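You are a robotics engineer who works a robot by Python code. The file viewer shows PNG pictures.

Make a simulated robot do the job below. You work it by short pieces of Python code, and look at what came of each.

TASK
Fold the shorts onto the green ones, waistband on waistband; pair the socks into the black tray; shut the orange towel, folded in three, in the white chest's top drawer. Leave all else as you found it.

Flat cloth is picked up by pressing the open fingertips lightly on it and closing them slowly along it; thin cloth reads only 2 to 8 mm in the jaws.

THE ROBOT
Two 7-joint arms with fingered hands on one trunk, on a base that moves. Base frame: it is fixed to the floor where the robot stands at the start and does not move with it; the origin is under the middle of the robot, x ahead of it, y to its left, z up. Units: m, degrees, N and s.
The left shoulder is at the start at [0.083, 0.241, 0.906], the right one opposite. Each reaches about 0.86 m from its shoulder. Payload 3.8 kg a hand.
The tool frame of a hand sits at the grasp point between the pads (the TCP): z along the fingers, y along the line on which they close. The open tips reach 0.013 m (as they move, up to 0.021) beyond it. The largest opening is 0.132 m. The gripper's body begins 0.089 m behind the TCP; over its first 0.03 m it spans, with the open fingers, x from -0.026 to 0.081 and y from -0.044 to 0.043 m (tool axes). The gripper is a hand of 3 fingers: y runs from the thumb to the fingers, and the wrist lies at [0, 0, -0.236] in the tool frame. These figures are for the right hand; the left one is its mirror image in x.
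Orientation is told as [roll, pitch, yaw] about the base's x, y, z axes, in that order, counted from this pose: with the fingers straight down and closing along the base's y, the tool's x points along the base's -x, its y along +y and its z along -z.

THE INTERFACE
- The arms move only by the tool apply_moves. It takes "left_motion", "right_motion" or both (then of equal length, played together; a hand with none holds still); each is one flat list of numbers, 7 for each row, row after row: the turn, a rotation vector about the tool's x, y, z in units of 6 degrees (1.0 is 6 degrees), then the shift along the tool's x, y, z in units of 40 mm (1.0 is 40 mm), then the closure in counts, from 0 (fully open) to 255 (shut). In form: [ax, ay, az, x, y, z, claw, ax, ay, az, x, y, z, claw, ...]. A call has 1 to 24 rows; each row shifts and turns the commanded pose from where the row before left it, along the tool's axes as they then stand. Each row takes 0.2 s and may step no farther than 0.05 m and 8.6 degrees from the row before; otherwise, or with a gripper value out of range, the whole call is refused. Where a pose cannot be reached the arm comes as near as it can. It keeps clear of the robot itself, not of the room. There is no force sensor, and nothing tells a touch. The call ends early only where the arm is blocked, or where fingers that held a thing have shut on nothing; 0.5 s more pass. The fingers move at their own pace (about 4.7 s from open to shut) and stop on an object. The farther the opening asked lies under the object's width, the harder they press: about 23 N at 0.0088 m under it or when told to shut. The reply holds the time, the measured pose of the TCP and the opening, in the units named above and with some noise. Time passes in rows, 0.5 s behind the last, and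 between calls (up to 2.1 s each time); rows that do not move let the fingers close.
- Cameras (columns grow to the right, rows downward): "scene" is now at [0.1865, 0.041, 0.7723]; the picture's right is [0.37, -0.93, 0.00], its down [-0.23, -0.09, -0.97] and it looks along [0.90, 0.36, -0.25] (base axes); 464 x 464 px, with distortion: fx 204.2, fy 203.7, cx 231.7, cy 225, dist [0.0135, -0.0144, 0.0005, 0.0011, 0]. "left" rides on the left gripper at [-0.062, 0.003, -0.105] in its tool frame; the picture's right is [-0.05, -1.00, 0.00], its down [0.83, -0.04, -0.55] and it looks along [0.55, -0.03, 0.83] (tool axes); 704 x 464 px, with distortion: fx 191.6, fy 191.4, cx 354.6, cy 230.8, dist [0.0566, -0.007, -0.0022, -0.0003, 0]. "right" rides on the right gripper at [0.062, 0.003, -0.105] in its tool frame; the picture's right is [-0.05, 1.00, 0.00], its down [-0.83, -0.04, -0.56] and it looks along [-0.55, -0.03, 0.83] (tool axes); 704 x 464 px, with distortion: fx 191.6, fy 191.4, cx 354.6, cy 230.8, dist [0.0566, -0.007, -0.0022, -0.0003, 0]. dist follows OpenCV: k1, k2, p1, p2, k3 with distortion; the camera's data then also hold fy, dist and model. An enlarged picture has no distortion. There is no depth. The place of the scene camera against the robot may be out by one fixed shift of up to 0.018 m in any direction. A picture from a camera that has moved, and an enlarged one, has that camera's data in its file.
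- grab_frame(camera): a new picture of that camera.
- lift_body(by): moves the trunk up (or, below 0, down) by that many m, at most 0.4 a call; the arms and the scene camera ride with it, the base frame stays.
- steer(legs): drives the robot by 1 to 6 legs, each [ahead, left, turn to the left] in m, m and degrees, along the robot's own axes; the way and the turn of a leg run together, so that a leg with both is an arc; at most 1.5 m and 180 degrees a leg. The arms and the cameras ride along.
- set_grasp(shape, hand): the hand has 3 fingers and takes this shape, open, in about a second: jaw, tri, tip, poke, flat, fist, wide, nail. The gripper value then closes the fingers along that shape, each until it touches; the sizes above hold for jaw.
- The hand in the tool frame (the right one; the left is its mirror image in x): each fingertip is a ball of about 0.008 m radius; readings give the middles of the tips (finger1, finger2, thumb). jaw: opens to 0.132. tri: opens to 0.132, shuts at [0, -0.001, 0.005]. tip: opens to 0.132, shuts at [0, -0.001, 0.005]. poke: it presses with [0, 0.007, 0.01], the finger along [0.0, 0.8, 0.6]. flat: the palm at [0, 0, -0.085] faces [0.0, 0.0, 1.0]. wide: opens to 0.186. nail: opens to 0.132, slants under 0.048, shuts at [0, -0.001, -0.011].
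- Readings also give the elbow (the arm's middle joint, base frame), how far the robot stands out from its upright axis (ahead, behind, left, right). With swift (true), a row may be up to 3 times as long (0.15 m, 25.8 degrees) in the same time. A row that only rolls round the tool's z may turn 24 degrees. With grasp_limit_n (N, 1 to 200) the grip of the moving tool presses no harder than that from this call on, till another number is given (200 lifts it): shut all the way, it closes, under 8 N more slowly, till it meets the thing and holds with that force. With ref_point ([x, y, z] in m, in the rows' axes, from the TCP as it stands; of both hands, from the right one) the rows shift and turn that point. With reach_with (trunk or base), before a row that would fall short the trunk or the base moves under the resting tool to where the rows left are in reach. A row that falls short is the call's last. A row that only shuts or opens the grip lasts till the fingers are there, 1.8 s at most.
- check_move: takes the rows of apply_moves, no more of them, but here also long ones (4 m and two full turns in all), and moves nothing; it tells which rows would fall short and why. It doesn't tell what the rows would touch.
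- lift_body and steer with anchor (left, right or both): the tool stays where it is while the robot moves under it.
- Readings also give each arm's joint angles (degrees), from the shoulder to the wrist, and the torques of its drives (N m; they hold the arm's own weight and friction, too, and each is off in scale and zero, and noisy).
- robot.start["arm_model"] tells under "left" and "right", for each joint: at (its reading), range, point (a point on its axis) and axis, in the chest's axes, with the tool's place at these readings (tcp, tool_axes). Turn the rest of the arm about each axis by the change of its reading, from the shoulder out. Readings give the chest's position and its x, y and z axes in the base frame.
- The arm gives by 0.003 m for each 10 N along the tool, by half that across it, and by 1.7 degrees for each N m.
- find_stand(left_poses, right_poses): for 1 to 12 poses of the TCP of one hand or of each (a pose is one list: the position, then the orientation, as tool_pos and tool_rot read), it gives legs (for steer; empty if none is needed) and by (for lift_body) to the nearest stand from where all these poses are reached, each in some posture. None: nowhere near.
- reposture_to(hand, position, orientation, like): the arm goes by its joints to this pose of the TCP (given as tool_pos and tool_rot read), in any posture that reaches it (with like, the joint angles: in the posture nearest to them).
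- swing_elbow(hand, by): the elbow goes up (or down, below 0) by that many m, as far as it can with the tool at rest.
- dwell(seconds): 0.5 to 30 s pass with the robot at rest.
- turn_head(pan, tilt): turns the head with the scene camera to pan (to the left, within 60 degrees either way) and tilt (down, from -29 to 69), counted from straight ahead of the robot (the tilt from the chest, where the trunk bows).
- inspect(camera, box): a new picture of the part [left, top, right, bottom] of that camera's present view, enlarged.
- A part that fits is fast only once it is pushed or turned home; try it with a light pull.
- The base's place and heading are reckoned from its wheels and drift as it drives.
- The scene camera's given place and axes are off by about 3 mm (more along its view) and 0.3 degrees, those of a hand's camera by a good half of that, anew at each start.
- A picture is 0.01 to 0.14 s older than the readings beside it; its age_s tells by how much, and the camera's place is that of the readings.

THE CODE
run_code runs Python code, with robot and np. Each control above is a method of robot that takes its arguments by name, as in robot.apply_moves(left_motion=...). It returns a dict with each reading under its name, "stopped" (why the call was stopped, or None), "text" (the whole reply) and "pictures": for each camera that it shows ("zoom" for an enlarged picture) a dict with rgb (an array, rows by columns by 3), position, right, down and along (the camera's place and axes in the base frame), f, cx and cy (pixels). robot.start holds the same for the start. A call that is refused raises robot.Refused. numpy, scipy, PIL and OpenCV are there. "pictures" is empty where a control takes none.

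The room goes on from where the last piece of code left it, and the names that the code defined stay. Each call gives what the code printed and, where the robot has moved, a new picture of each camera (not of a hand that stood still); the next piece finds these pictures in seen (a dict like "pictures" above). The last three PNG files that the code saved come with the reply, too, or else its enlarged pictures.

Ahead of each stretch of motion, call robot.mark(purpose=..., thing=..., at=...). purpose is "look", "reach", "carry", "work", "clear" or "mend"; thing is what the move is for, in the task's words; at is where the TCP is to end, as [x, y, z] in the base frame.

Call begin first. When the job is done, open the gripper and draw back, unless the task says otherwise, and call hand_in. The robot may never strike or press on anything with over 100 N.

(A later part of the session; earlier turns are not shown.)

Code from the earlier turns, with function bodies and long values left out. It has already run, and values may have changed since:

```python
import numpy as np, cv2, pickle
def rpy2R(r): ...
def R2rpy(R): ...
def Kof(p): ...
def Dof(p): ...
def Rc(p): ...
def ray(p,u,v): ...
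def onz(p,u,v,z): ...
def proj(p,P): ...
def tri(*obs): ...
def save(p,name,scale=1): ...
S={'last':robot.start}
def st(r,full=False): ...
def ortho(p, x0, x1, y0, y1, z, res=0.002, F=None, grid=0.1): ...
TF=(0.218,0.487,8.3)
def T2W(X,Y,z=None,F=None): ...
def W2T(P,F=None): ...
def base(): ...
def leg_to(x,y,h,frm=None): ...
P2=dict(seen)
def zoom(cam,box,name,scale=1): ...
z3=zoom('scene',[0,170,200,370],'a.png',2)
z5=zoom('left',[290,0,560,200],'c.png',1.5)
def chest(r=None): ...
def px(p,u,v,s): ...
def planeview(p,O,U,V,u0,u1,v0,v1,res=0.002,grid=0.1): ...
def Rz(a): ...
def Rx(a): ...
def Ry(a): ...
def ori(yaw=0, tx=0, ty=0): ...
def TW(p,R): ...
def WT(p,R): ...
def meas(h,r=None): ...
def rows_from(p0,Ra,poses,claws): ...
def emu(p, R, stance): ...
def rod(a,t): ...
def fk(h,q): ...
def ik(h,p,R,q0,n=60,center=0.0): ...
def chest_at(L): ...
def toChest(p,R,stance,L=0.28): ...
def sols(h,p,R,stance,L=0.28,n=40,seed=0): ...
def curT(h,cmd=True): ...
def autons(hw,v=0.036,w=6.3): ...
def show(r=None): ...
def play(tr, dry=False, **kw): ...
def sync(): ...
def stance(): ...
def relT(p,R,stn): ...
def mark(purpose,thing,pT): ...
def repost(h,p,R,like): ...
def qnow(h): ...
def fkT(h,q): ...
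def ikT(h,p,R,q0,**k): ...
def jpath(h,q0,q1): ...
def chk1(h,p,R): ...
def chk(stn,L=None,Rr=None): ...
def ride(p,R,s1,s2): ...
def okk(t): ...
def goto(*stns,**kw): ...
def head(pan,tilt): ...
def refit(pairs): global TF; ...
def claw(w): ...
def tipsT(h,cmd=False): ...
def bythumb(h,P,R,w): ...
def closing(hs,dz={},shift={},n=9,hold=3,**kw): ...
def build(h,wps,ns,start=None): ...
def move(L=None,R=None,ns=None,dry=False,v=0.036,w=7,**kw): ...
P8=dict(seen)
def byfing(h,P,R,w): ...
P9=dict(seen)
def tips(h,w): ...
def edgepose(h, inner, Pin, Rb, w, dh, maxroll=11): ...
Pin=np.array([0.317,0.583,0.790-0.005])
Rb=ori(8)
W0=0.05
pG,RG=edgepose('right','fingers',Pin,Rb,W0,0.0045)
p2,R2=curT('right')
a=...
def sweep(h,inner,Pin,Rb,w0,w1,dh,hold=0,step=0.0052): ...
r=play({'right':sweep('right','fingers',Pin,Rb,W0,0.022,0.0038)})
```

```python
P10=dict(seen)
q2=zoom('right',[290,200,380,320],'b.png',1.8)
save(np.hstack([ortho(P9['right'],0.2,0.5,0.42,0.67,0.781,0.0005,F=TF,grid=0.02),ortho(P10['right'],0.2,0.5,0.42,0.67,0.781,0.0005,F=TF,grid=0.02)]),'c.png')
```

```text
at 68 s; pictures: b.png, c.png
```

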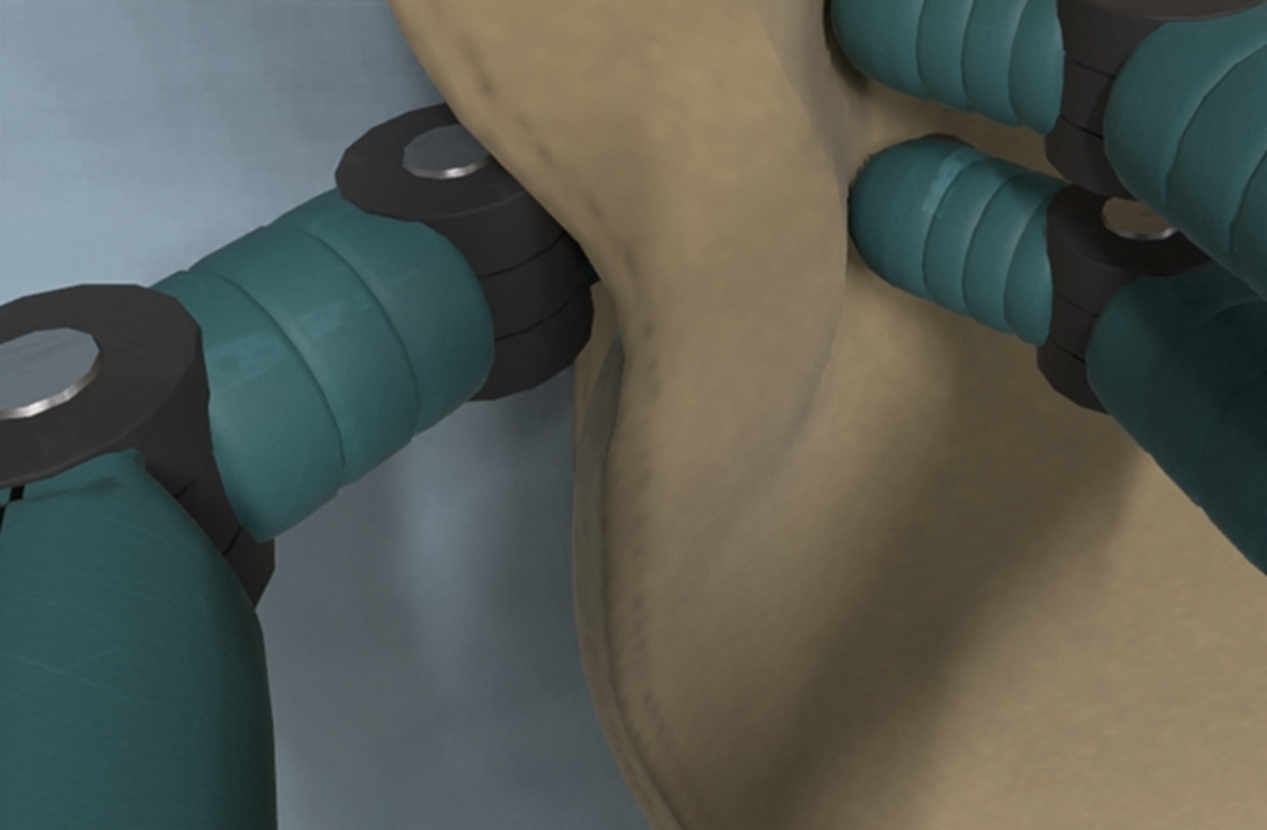

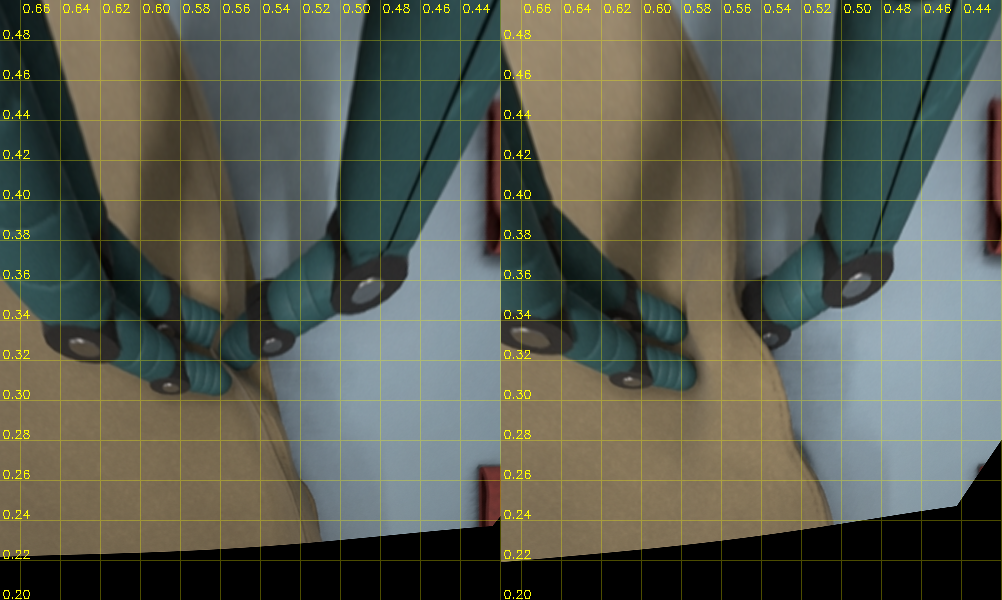

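```python
def tips(h,w):
    s=1 if h=='right' else -1;y=w/2+0.008
    zf=np.interp(w,[0.004,0.019,0.045,0.13],[0.0027,0.0036,0.0052,0.005]);zt=np.interp(w,[0.004,0.019,0.045,0.13],[0.0013,0.0021,0.004,0.004])
    y-=np.interp(w,[0.004,0.019,0.045],[0.004,0.003,0])
    return np.array([[0.012*s,y-0.0005,zf],[-0.012*s,y-0.0005,zf],[0,-y-0.0005,zt]])
Pin2=np.array([0.317,0.582,0.790-0.0045])
ps,cs=sweep('right','fingers',Pin2,Rb,0.021,0.004,0.0042,hold=3)
print(cs,[p.round(4) for p,_ in ps],curT('right')[0])
r=play({'right':(ps,cs)})
print(tipsT('right').round(4))
p1,R1=curT('left');p2,R2=curT('right')
mark('carry','the shorts',[0.075,1.22,0.83])
r=move(L=[(p1+[0,0,0.07],ori(2),None)],R=[(p2+[0,0.003,0.075],ori(6,0,5),None)],ns=[6])
q2=zoom('right',[260,130,460,290],'b.png',1.2)
q3=zoom('scene',[180,140,440,400],'a.png',2)
```

```text
[223.0, 231.0, 255.0, 255.0, 255.0, 255.0, 255.0] [array([0.319, 0.569, 0.786]), array([0.319, 0.571, 0.787]), array([0.318, 0.574, 0.787]), array([0.318, 0.576, 0.787]), array([0.318, 0.576, 0.787]), array([0.318, 0.576, 0.787]), array([0.318, 0.576, 0.787])] [0.32  0.564 0.788]
t 70.0 stopped None stance [-0.211  0.676] 7.2 trunk [-0.478, 0.004]
  left [0.323 0.756 0.792] dev mm [-0.4 -0.7  2. ] deg [-0.1  0.1  0. ] w 0.0092 q [ 88  18 -91  51 -85  69 -45]
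  right [0.319 0.576 0.79 ] dev mm [ 1.2 -0.5  3.3] deg [ 0.3 -0.4 -0.2] w 0.0138 q [ 68  47 -70  79  85 -69 -48]
[[0.306 0.583 0.788]
 [0.329 0.588 0.789]
 [0.32  0.566 0.787]]
t 71.7 stopped None stance [-0.211  0.676] 7.2 trunk [-0.478, 0.004]
  left [0.323 0.757 0.861] dev mm [0.1 0.1 0.8] deg [-0. -0.  0.] w 0.0071 q [ 94  22 -89  58 -83  74 -41]
  right [0.318 0.579 0.862] dev mm [ 0.5 -0.1 -0. ] deg [-0.2  0.   0.1] w 0.0133 q [ 77  50 -71  85  85 -78 -38]
at 72 s; pictures: scene, right, left, b.png, a.png
```

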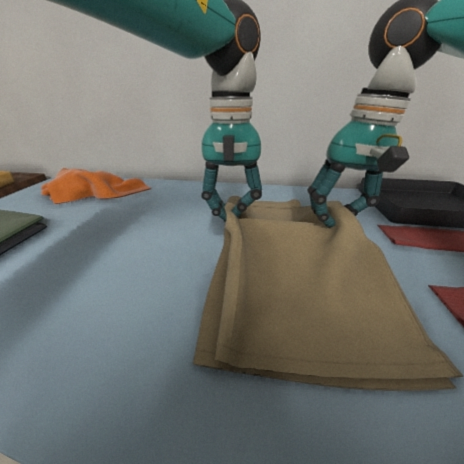

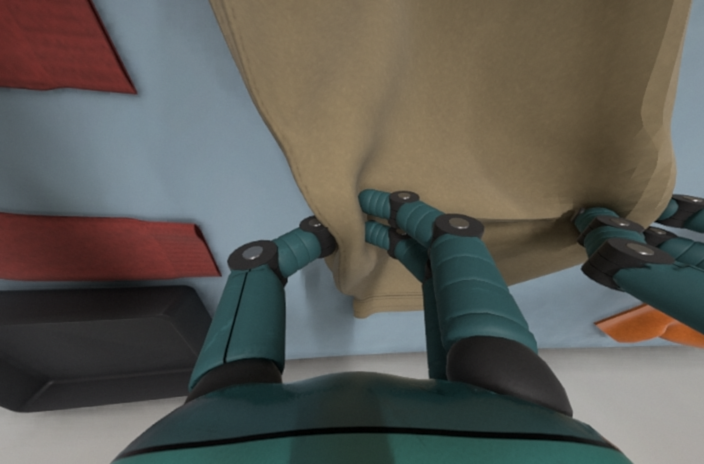

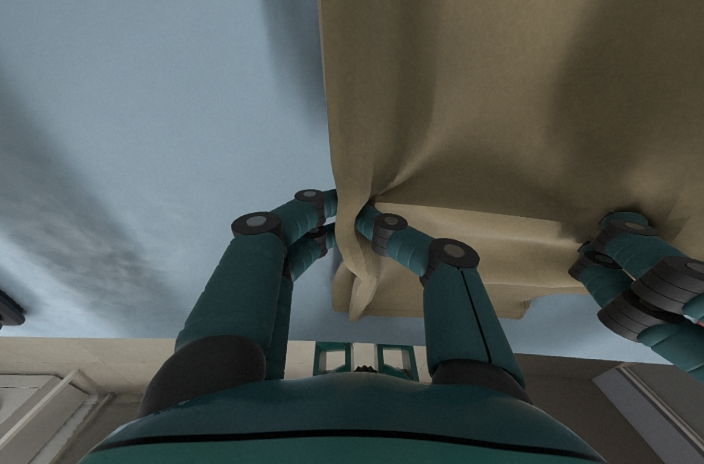

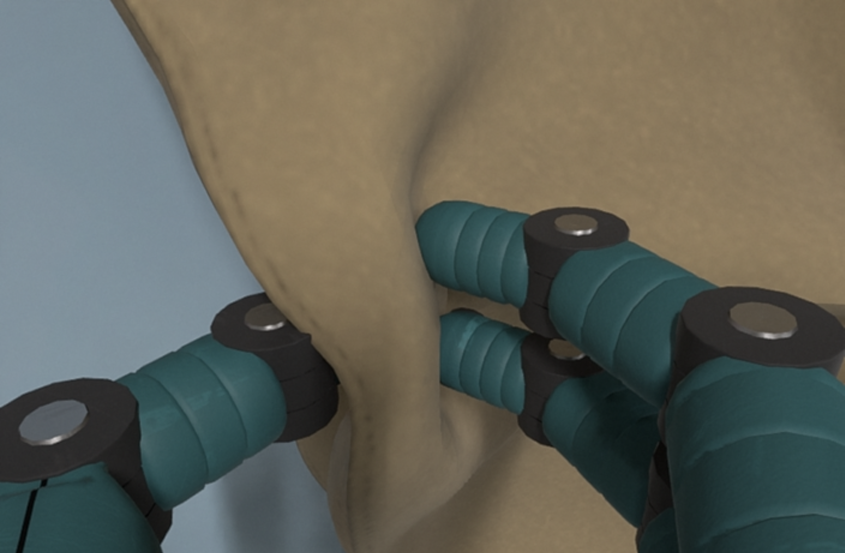

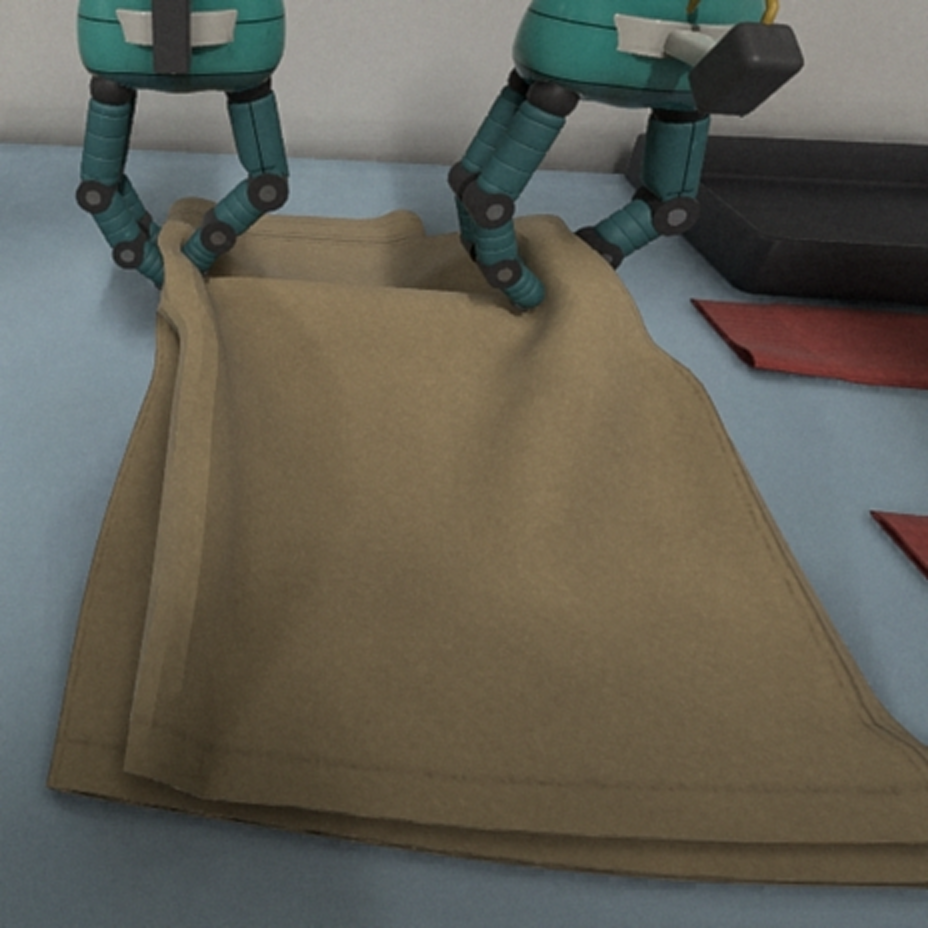

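```python
TFn=TF;TF=(0.218,0.487,8.3)
for n,o in dict(wb_near=px(z5,184,563,1.5),wb_far=px(z5,167,55,1.5),seam_near=px(z5,262,563,1.5),fold_near=px(z5,681,573,1.5)).items(): print(n,W2T(onz(*o,0.806)))
print('fold far',W2T(tri(px(z3,838,190,2),(P2['right'],457,198))[0]), W2T(onz(P2['right'],457,198,0.806)))
TF=TFn
for S4 in ((-0.215,1.10,42),(-0.215,1.05,42),(-0.215,1.12,35),(-0.215,1.08,50)):
    L=[([0.108,1.45,1.09],ori(90)),([0.108,1.35,0.96],ori(90,0,20)),([0.108,1.235,0.835],ori(90,0,35))]
    R=[([0.286,1.45,1.09],ori(90)),([0.286,1.35,0.96],ori(90,0,20)),([0.286,1.235,0.835],ori(90,0,35))]
    print(S4,chk(S4,L,R)[:400])
```

```text
wb_near [0.056 1.475 0.806]
wb_far [0.247 1.476 0.806]
seam_near [0.058 1.433 0.806]
fold_near [0.065 1.21  0.806]
fold far [0.314 1.191 0.831] [0.326 1.206 0.806]
(-0.215, 1.1, 42) every row is in reach
(-0.215, 1.05, 42) right hand would fall short: row 1 (row 1: the arm is stretched; short by 0.05 m and 8.0 degrees; another posture of the arm reaches the last pose; with reach_with the robot looks for a place from which the rows are in reach)
(-0.215, 1.12, 35) right hand would fall short: row 1 (row 1: the arm is stretched; short by 0.005 m and 1.0 degrees; another posture of the arm reaches the last pose; with reach_with the robot looks for a place from which the rows are in reach)
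(-0.215, 1.08, 50) every row is in reach
at 72 s; pictures: scene
```

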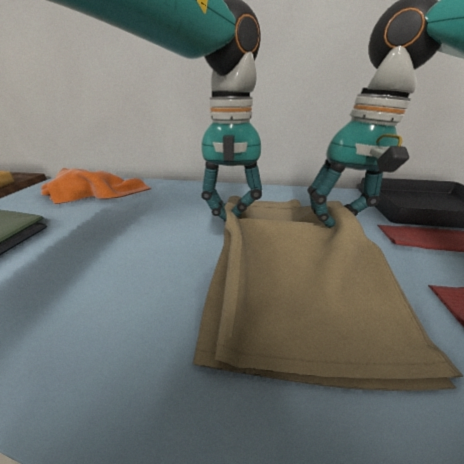

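```python
S4=(-0.215,1.11,44)
def pair(mid,yaw,half,tilt=0,roll=0):
    u=Rz(yaw)[:,1];d=Rz(yaw)[:,0]
    Rb=Rz(yaw)@ori(0,tilt,0)
    return (np.array(mid)+half*u,Rb),(np.array(mid)-half*u,Rb)
p1,R1=curT('left');p2,R2=curT('right');mid=(p1+p2)/2;HALF=np.linalg.norm(p1-p2)/2-0.002;print(mid,HALF)
mrel,Rrel=relT([0.197,1.44,1.10],np.eye(3),S4);yrel=90-(S4[2]-stance()[2]);print(mrel,yrel)
wp=[pair([mid[0],mid[1],0.96],0,HALF),pair([mid[0],mid[1]+0.005,1.06],2,HALF),pair([mid[0],mid[1]+0.02,1.095],yrel/3,HALF),pair([(mid[0]+mrel[0])/2,mrel[1]-0.02,1.10],2*yrel/3,HALF),pair(mrel,yrel,HALF)]
a=dict(L=[(*w[0],None) for w in wp],R=[(*w[1],None) for w in wp],ns=[5,5,4,4,4])
move(**a,dry=True)
r=move(**a)
```

```text
[0.32  0.668 0.861] 0.08705267865193225
[0.317 0.694 1.1  ] 53.246948725413674
rows [5, 5, 4, 4, 4]
every row is in reach
t 76.7 stopped None stance [-0.211  0.676] 7.2 trunk [-0.478, 0.004]
  left [0.247 0.746 1.1  ] dev mm [-0.2 -0.1  0. ] deg [ 0.1 -0.1 -0. ] w 0.007 q [117  38 -84  81 -66  89  23]
  right [0.388 0.642 1.099] dev mm [ 0.9  0.  -0.7] deg [ 0.2 -0.1  0.2] w 0.0126 q [ 105   33  -66   47   92 -104  -99]
at 77 s; pictures: scene, right, left
```

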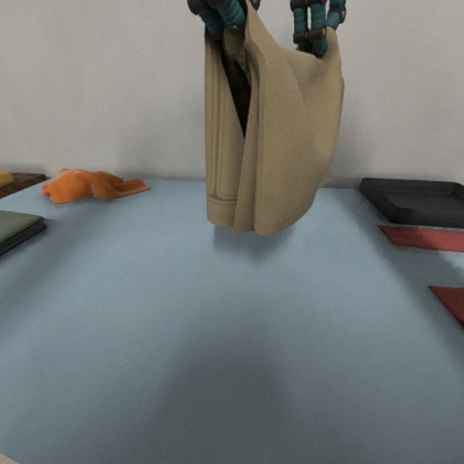

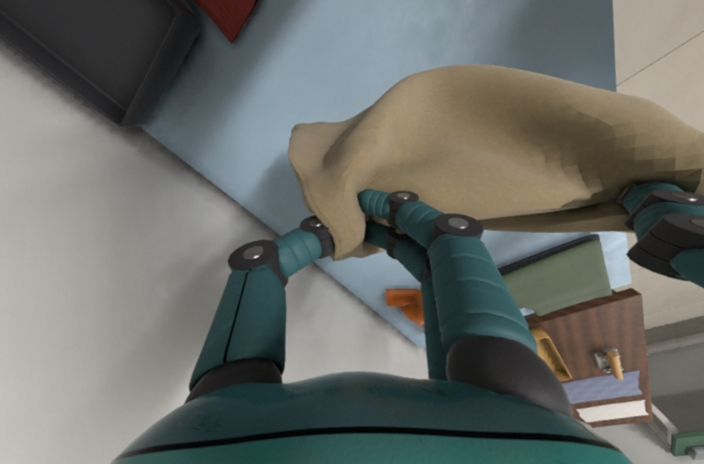

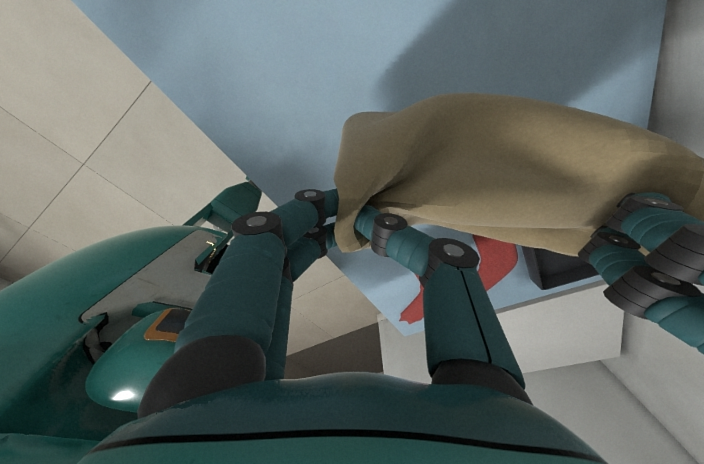

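```python
q3=zoom('scene',[150,0,400,250],'a.png',2)
s=stance()
r=goto(((s[0]+S4[0])/2-0.012,(s[1]+S4[1])/2,(s[2]+S4[2])/2),S4);sync()
```

```text
t 84.2 stopped None stance [-0.213  1.114] 44.3 trunk [-0.478, 0.003]
  left [0.11  1.447 1.1  ] dev mm [ 0.5  0.4 -0.2] deg [0.  0.  0.2] w 0.007 q [117  37 -84  81 -66  89  23]
  right [0.285 1.449 1.099] dev mm [ 0.9  1.5 -1.3] deg [0.1 0.  0.4] w 0.0122 q [ 105   33  -66   47   92 -104  -99]
at 85 s; pictures: scene, right, left, a.png
```

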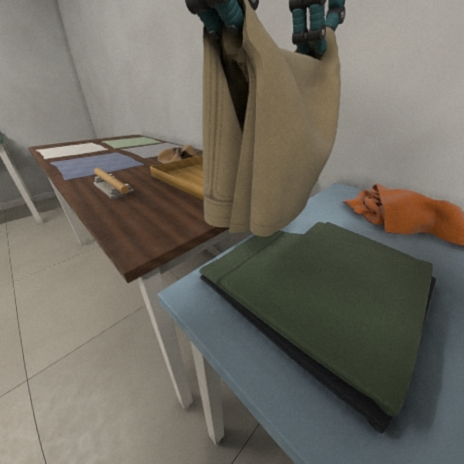

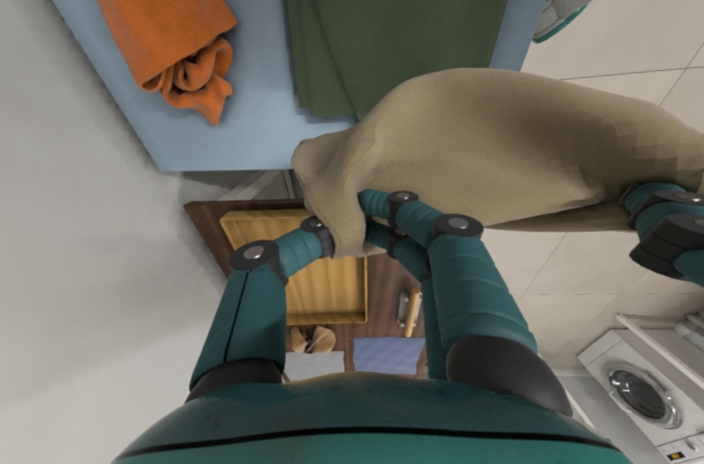

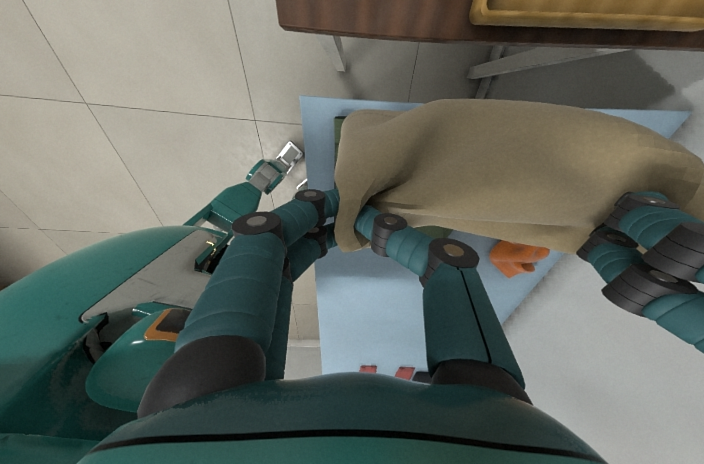

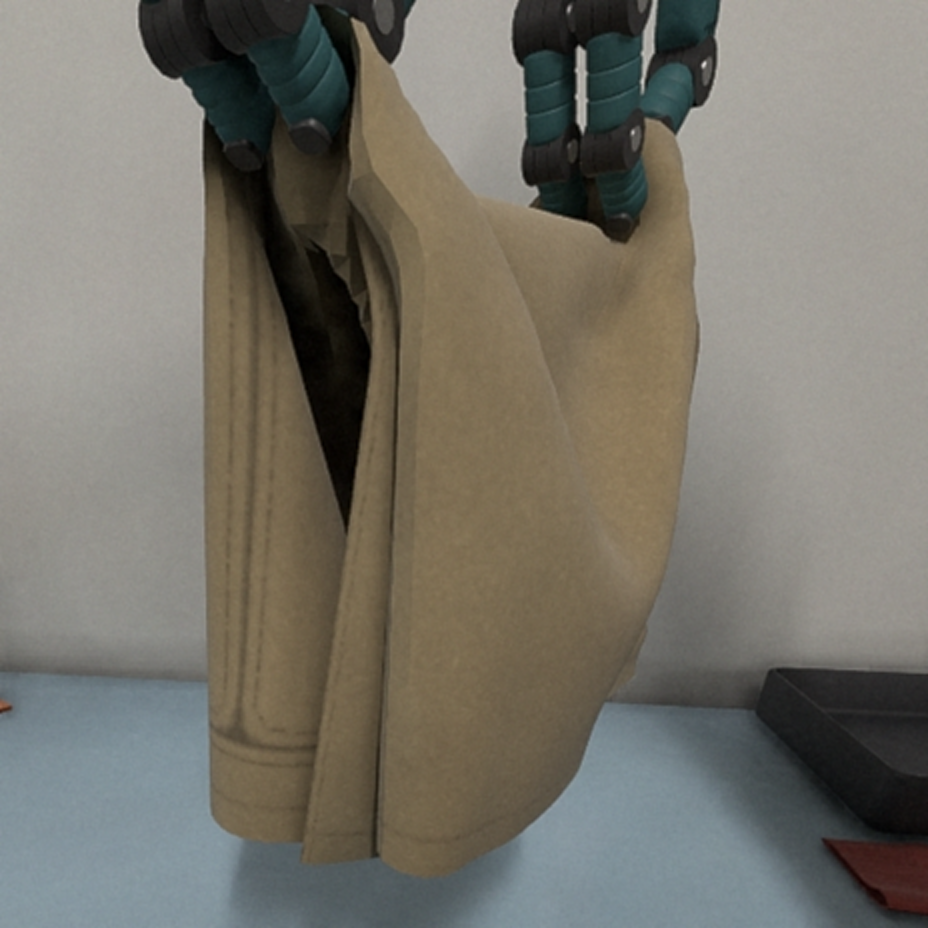

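```python
P11=dict(seen)
save(np.hstack([ortho(P11['left'],-0.05,0.5,1.1,1.6,0.806,0.001,F=TF,grid=0.05),ortho(P11['right'],-0.05,0.5,1.1,1.6,0.806,0.001,F=TF,grid=0.05),ortho(P11['scene'],-0.05,0.5,1.1,1.6,0.806,0.001,F=TF,grid=0.05)]),'c.png')
print('table corner',W2T(onz(P11['left'],299,97,0.779)),W2T(onz(P11['scene'],159,292,0.779)),'far corner',W2T(onz(P11['right'],161,170,0.779)),W2T(onz(P11['left'],689,111,0.779)))
print('green wb near',W2T(onz(P11['left'],336,117,0.806)),W2T(onz(P11['scene'],200,268,0.806)))
for u,v in ((207,222),(218,227),(232,233),(262,236),(300,217)):
    o,d=ray(P11['scene'],u,v);o=W2T(o);d=Rz(-TF[2])@d
    print((u,v),[ (o+d*(X-o[0])/d[0]).round(3) for X in (0.08,0.12,0.2)])
```

```text
table corner [0.007 1.505 0.779] [0.014 1.508 0.779] far corner [0.699 1.503 0.779] [0.698 1.513 0.779]
green wb near [0.075 1.482 0.806] [0.08  1.481 0.806]
(207, 222) [array([0.08 , 1.452, 0.909]), array([0.12 , 1.505, 0.87 ]), array([0.2  , 1.609, 0.791])]
(218, 227) [array([0.08 , 1.43 , 0.911]), array([0.12 , 1.476, 0.872]), array([0.2  , 1.569, 0.795])]
(232, 233) [array([0.08 , 1.405, 0.914]), array([0.12 , 1.444, 0.876]), array([0.2  , 1.523, 0.8  ])]
(262, 236) [array([0.08 , 1.362, 0.931]), array([0.12 , 1.389, 0.897]), array([0.2  , 1.444, 0.831])]
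(300, 217) [array([0.08 , 1.326, 0.968]), array([0.12 , 1.344, 0.944]), array([0.2  , 1.379, 0.898])]
at 85 s; pictures: c.png
```

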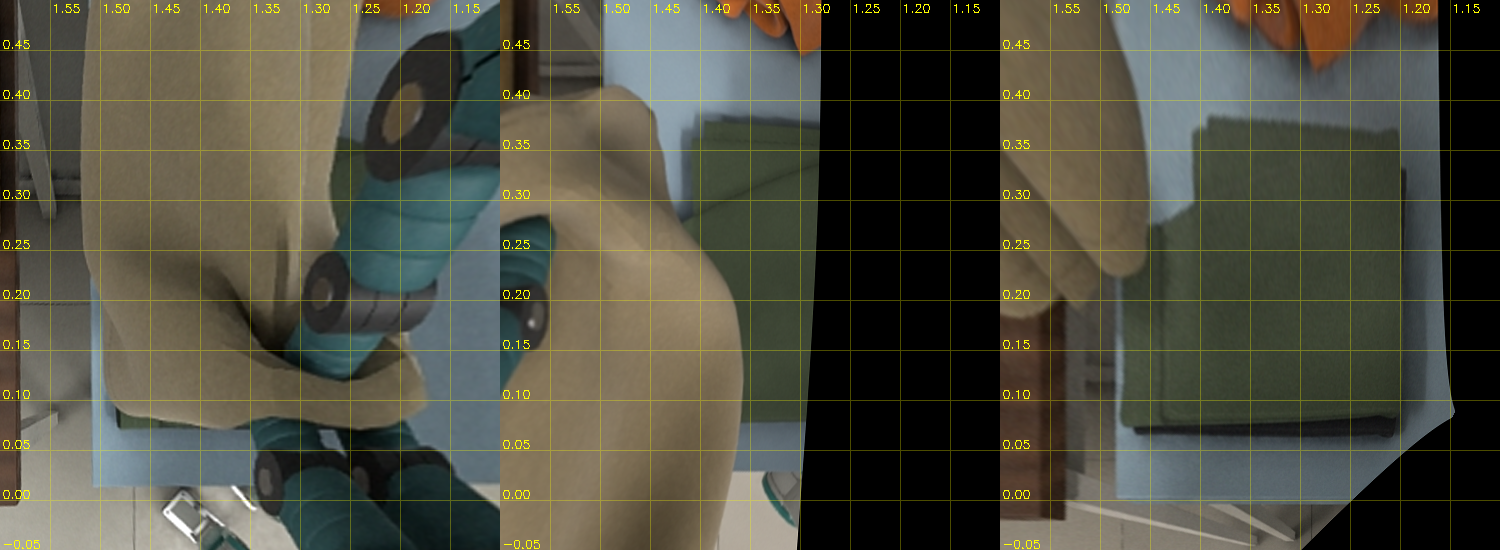

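```python
XM=0.205
def lay(Y,z,tilt,half=None): 
    w=pair([XM,Y,z],90,half or HALF,tilt);return w
wp=[lay(1.475,1.062,25)]
a=dict(L=[(*w[0],None) for w in wp],R=[(*w[1],None) for w in wp],ns=[7])
move(**a,dry=True)
r=move(**a)
q3=zoom('scene',[160,20,420,330],'a.png',2)
```

```text
rows [7]
every row is in reach
t 89.7 stopped None stance [-0.213  1.115] 44.3 trunk [-0.478, 0.003]
  left [0.118 1.475 1.062] dev mm [-0.2 -0.3 -0.1] deg [ 0.   0.2 -0.3] w 0.007 q [122  30 -95  87 -84  89  33]
  right [0.292 1.475 1.062] dev mm [ 0.1 -0.3  0.5] deg [-0.1  0.  -0.1] w 0.0121 q [ 90  46 -58  75  87 -78 -88]
at 91 s; pictures: scene, right, left, a.png
```

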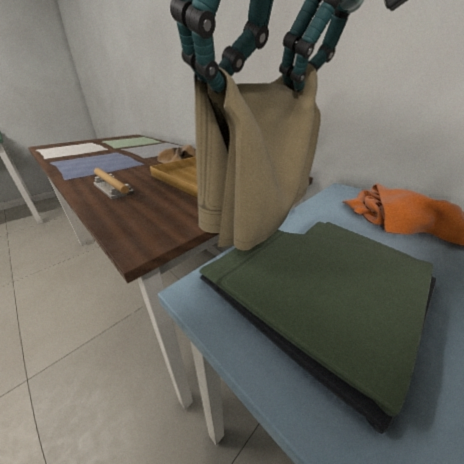

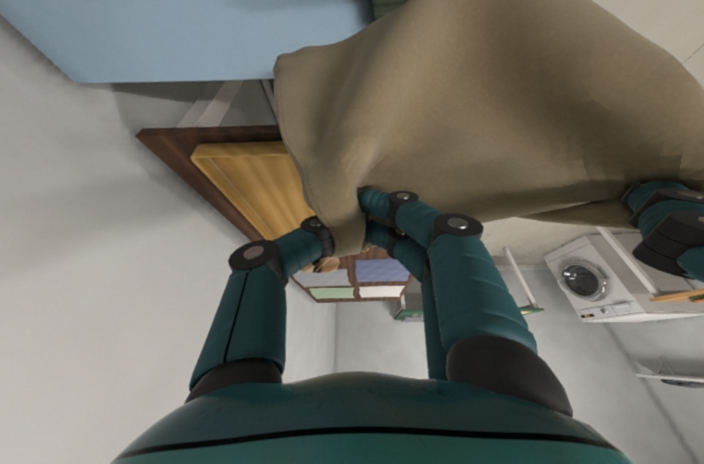

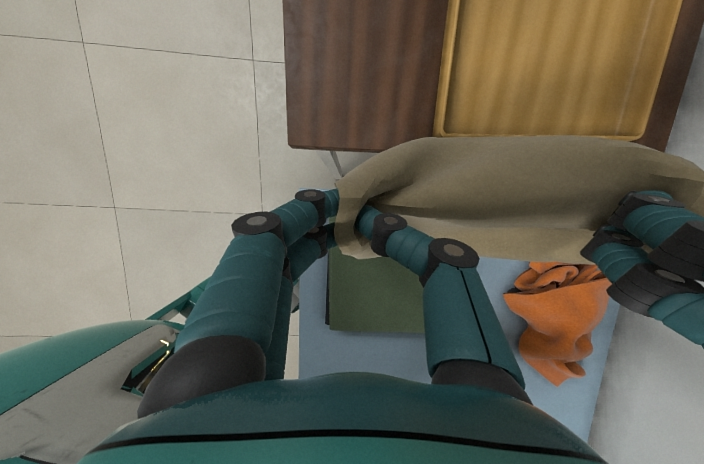

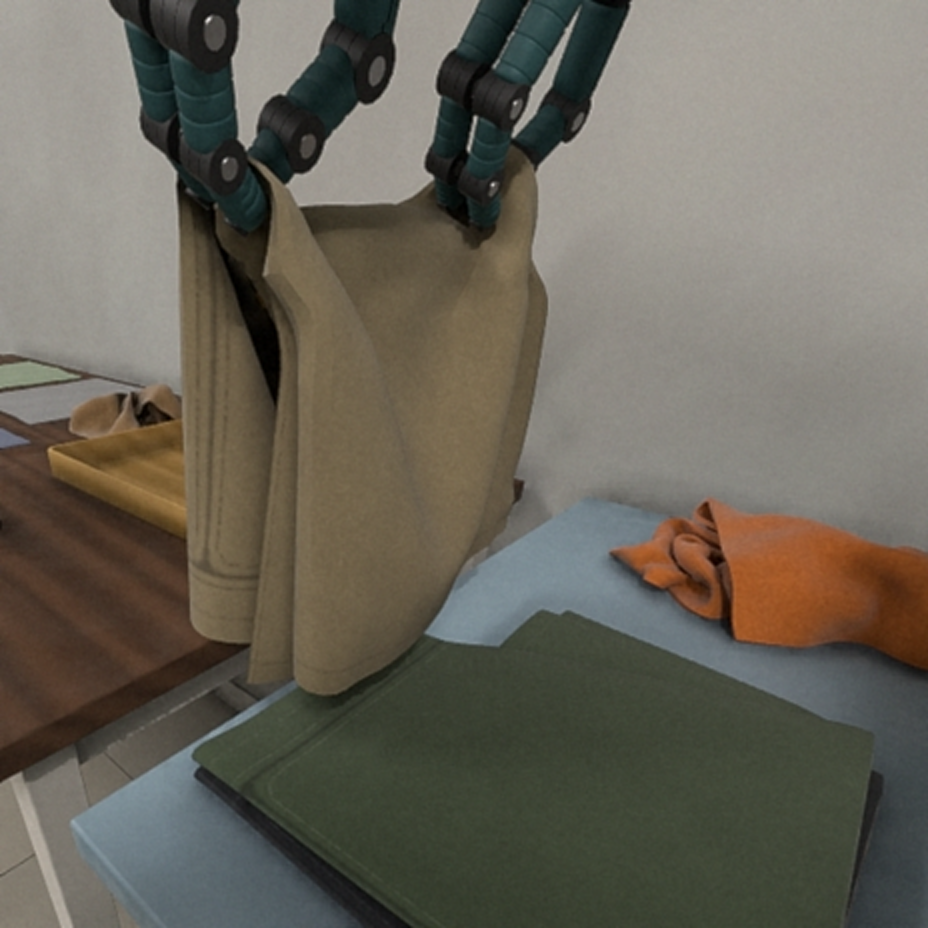

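```python
wp=[lay(1.455,1.043,27),lay(1.385,1.028,32),lay(1.318,0.988,37),lay(1.268,0.93,41),lay(1.243,0.875,44),lay(1.235,0.84,45)]
a=dict(L=[(*w[0],None) for w in wp],R=[(*w[1],None) for w in wp],ns=[3,4,4,4,3,3])
move(**a,dry=True)
mark('work','the shorts',[0.118,1.235,0.84])
r=move(L=a['L'][:4],R=a['R'][:4],ns=a['ns'][:4])
q3=zoom('scene',[170,130,464,440],'a.png',2)
```

```text
rows [3, 4, 4, 4, 3, 3]
every row is in reach
t 94.5 stopped None stance [-0.213  1.115] 44.3 trunk [-0.478, 0.003]
  left [0.118 1.267 0.93 ] dev mm [-0.1 -1.  -0.3] deg [ 0.3 -0.1 -0.1] w 0.007 q [ 122  -11 -100   77  -87   94   63]
  right [0.292 1.267 0.93 ] dev mm [-0.2 -0.9  0. ] deg [ 0.3 -0.1 -0.1] w 0.0099 q [ 47  86 -51 119  83 -36 -90]
at 95 s; pictures: scene, right, left, a.png
```

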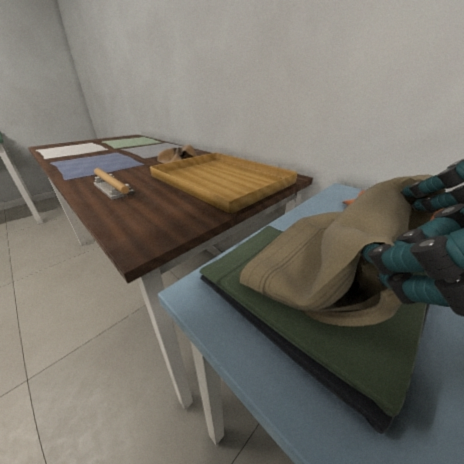

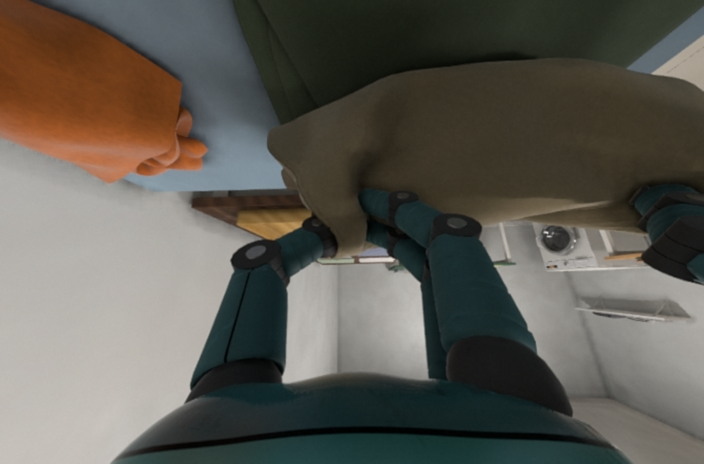

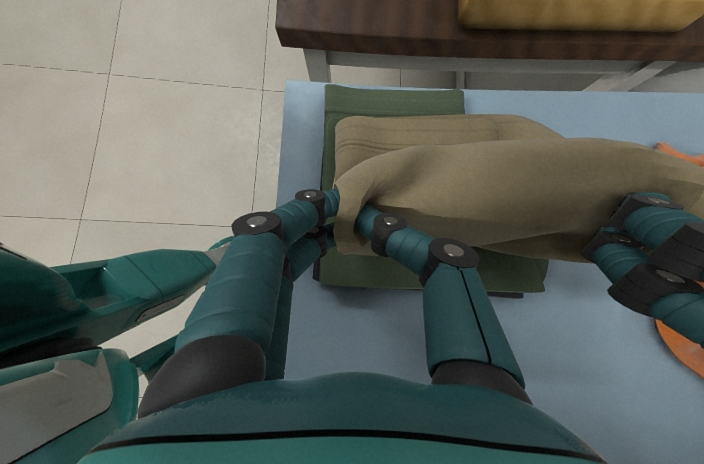

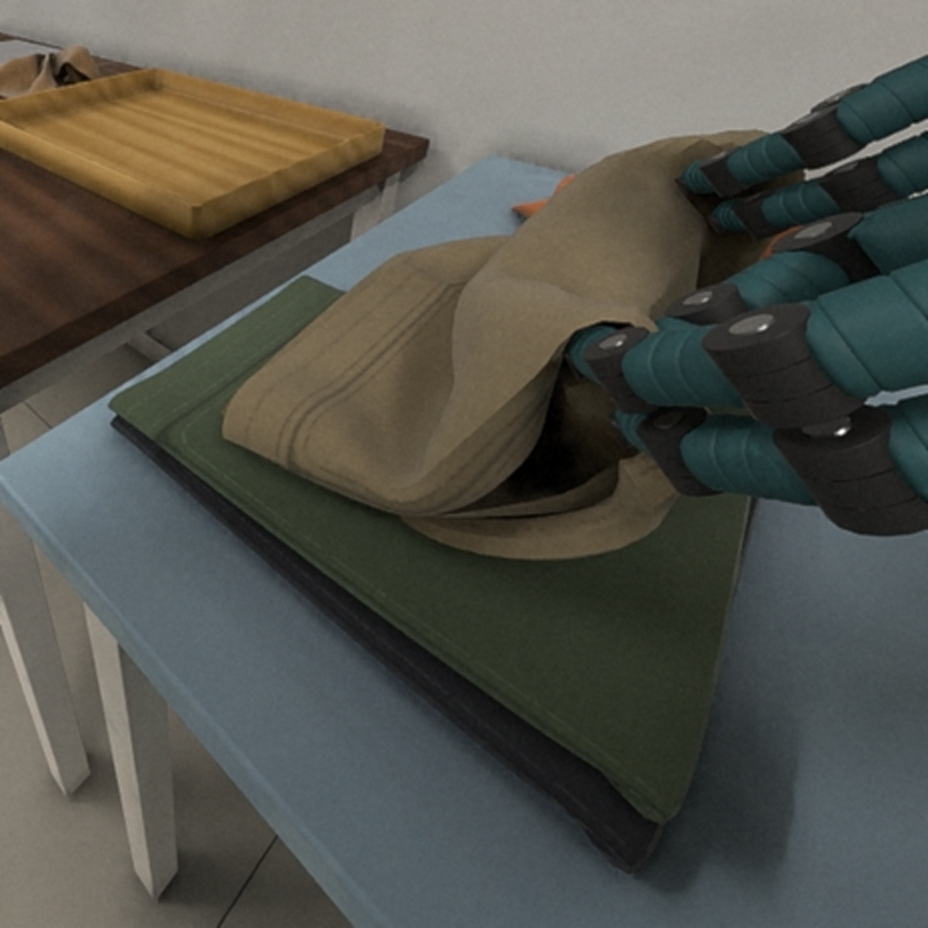

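```python
P12=dict(seen)
save(np.hstack([ortho(P12['left'],-0.0,0.45,1.1,1.55,0.806,0.00075,F=TF,grid=0.05),ortho(P12['left'],0,0.45,1.1,1.55,0.825,0.00075,F=TF,grid=0.05)]),'c.png')
SOFF=np.array([-0.007,0.0,-0.004])
def scn(p):
    q=dict(p);q['position']=np.array(p['position'])+Rz(base()[2])@SOFF;return q
for nm,a_,b_ in (('wb near',(P12['left'],337,121),px(scn(q3),225,410,2)),('green wb near',(P12['left'],325,85),px(scn(q3),108,405,2)),('green wb far',(P12['left'],463,90),px(scn(q3),303,275,2)),('fold near',(P12['left'],320,285),px(scn(q3),672,818,2))):
    X,e=tri(a_,b_);print(nm,W2T(X),e)
```

```text
wb near [0.094 1.403 0.831] [0.0028, 0.0028]
green wb near [0.072 1.478 0.799] [0.0033, 0.0033]
green wb far [0.26  1.472 0.81 ] [0.003, 0.003]
fold near [0.081 1.203 0.805] [0.0055, 0.0055]
at 95 s; pictures: c.png
```

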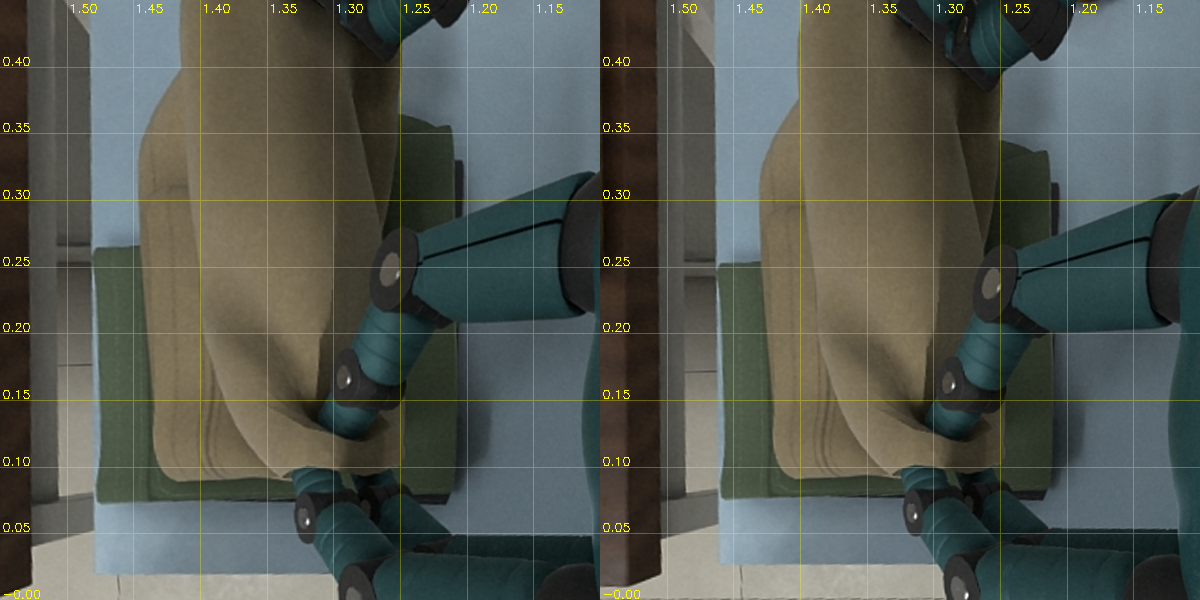

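```python
mark('mend','the shorts',[0.098,1.24,0.84])
wp=[lay(1.345,1.0,35)];XM=0.195;wp+=[lay(1.42,1.06,28)];XM=0.186;wp+=[lay(1.47,1.062,25)]
a=dict(L=[(*w[0],None) for w in wp],R=[(*w[1],None) for w in wp],ns=[5,5,4])
move(**a,dry=True)
r=move(**a)
q3=zoom('scene',[160,20,420,330],'a.png',2)
```

```text
rows [5, 5, 4]
every row is in reach
t 97.9 stopped None stance [-0.213  1.115] 44.3 trunk [-0.478, 0.003]
  left [0.099 1.47  1.062] dev mm [-0.2 -0.   0. ] deg [ 0.3 -0.1  0. ] w 0.007 q [123  33 -95  93 -84  89  37]
  right [0.273 1.47  1.062] dev mm [-0.4 -0.1  0.1] deg [ 0.1 -0.  -0.1] w 0.0097 q [ 90  48 -58  81  86 -78 -84]
at 99 s; pictures: scene, right, left, a.png
```

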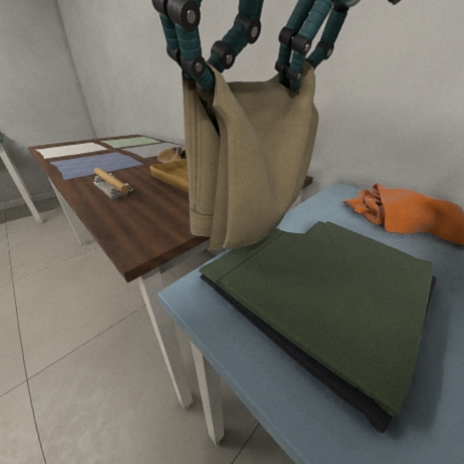

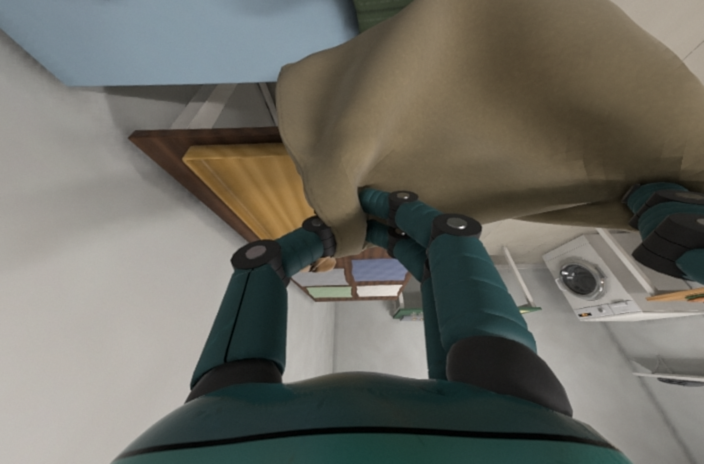

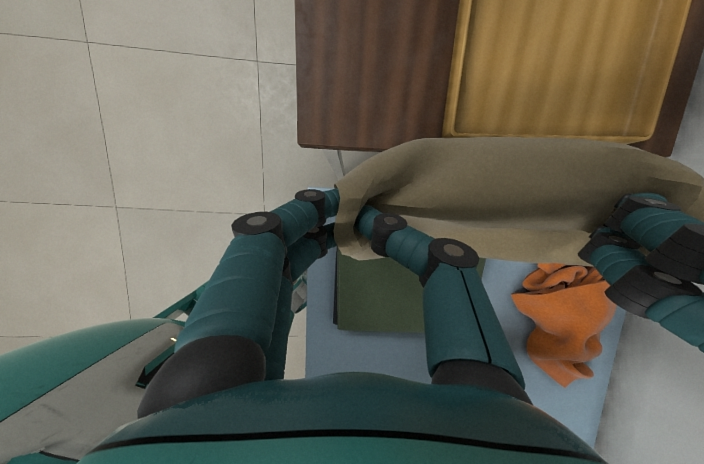

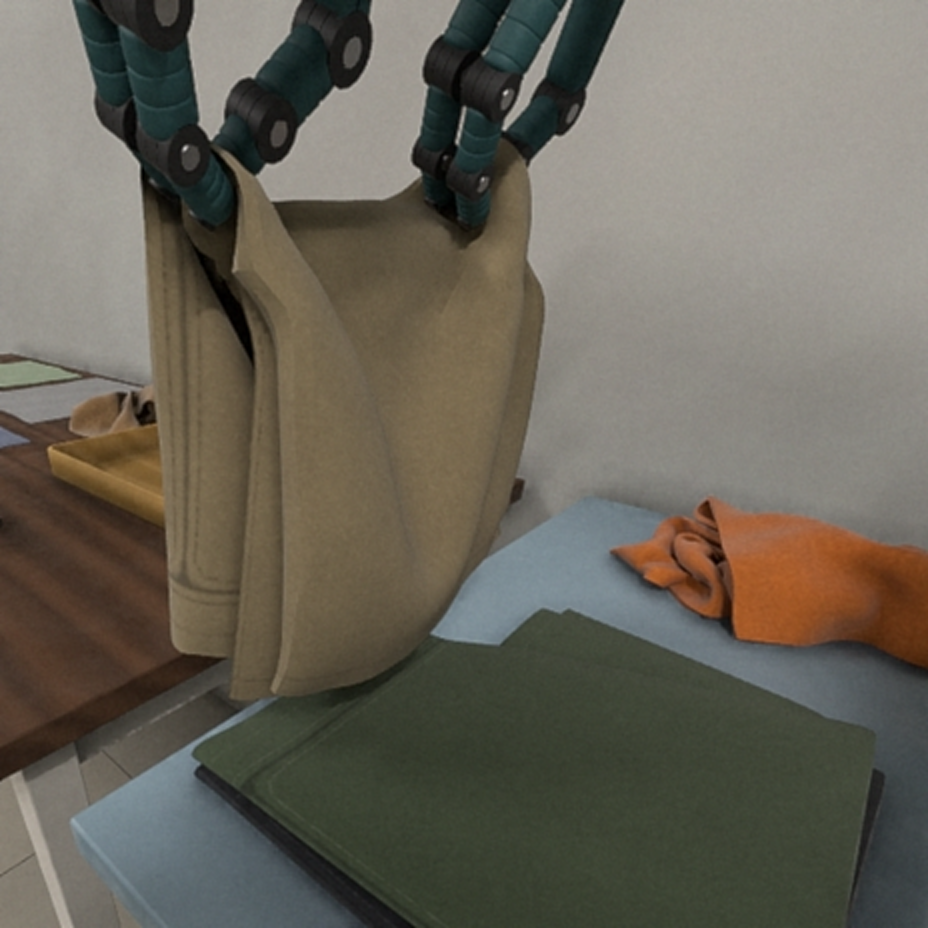

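```python
mark('work','the shorts',[0.098,1.24,0.84])
wp=[lay(1.463,1.04,27),lay(1.432,1.015,31),lay(1.378,0.972,36),lay(1.315,0.925,41)]
a=dict(L=[(*w[0],None) for w in wp],R=[(*w[1],None) for w in wp],ns=[3,3,4,5])
r=move(**a)
q3=zoom('scene',[170,130,464,440],'a.png',2)
pl_=robot.grab_frame(camera='left')['pictures']['left']
save(ortho(pl_,0,0.45,1.1,1.58,0.825,0.00075,F=TF,grid=0.05),'c.png')
```

```text
t 103.1 stopped None stance [-0.213  1.115] 44.3 trunk [-0.478, 0.003]
  left [0.099 1.314 0.925] dev mm [-0.3 -0.6  0.3] deg [ 0.1 -0.2 -0.2] w 0.007 q [ 120   -2 -102   87  -91   93   66]
  right [0.272 1.315 0.925] dev mm [-0.8  0.1  0.2] deg [ 0.2 -0.  -0.1] w 0.0097 q [ 52  77 -54 117  73 -42 -80]
at 103 s; pictures: scene, right, left, a.png, c.png
```

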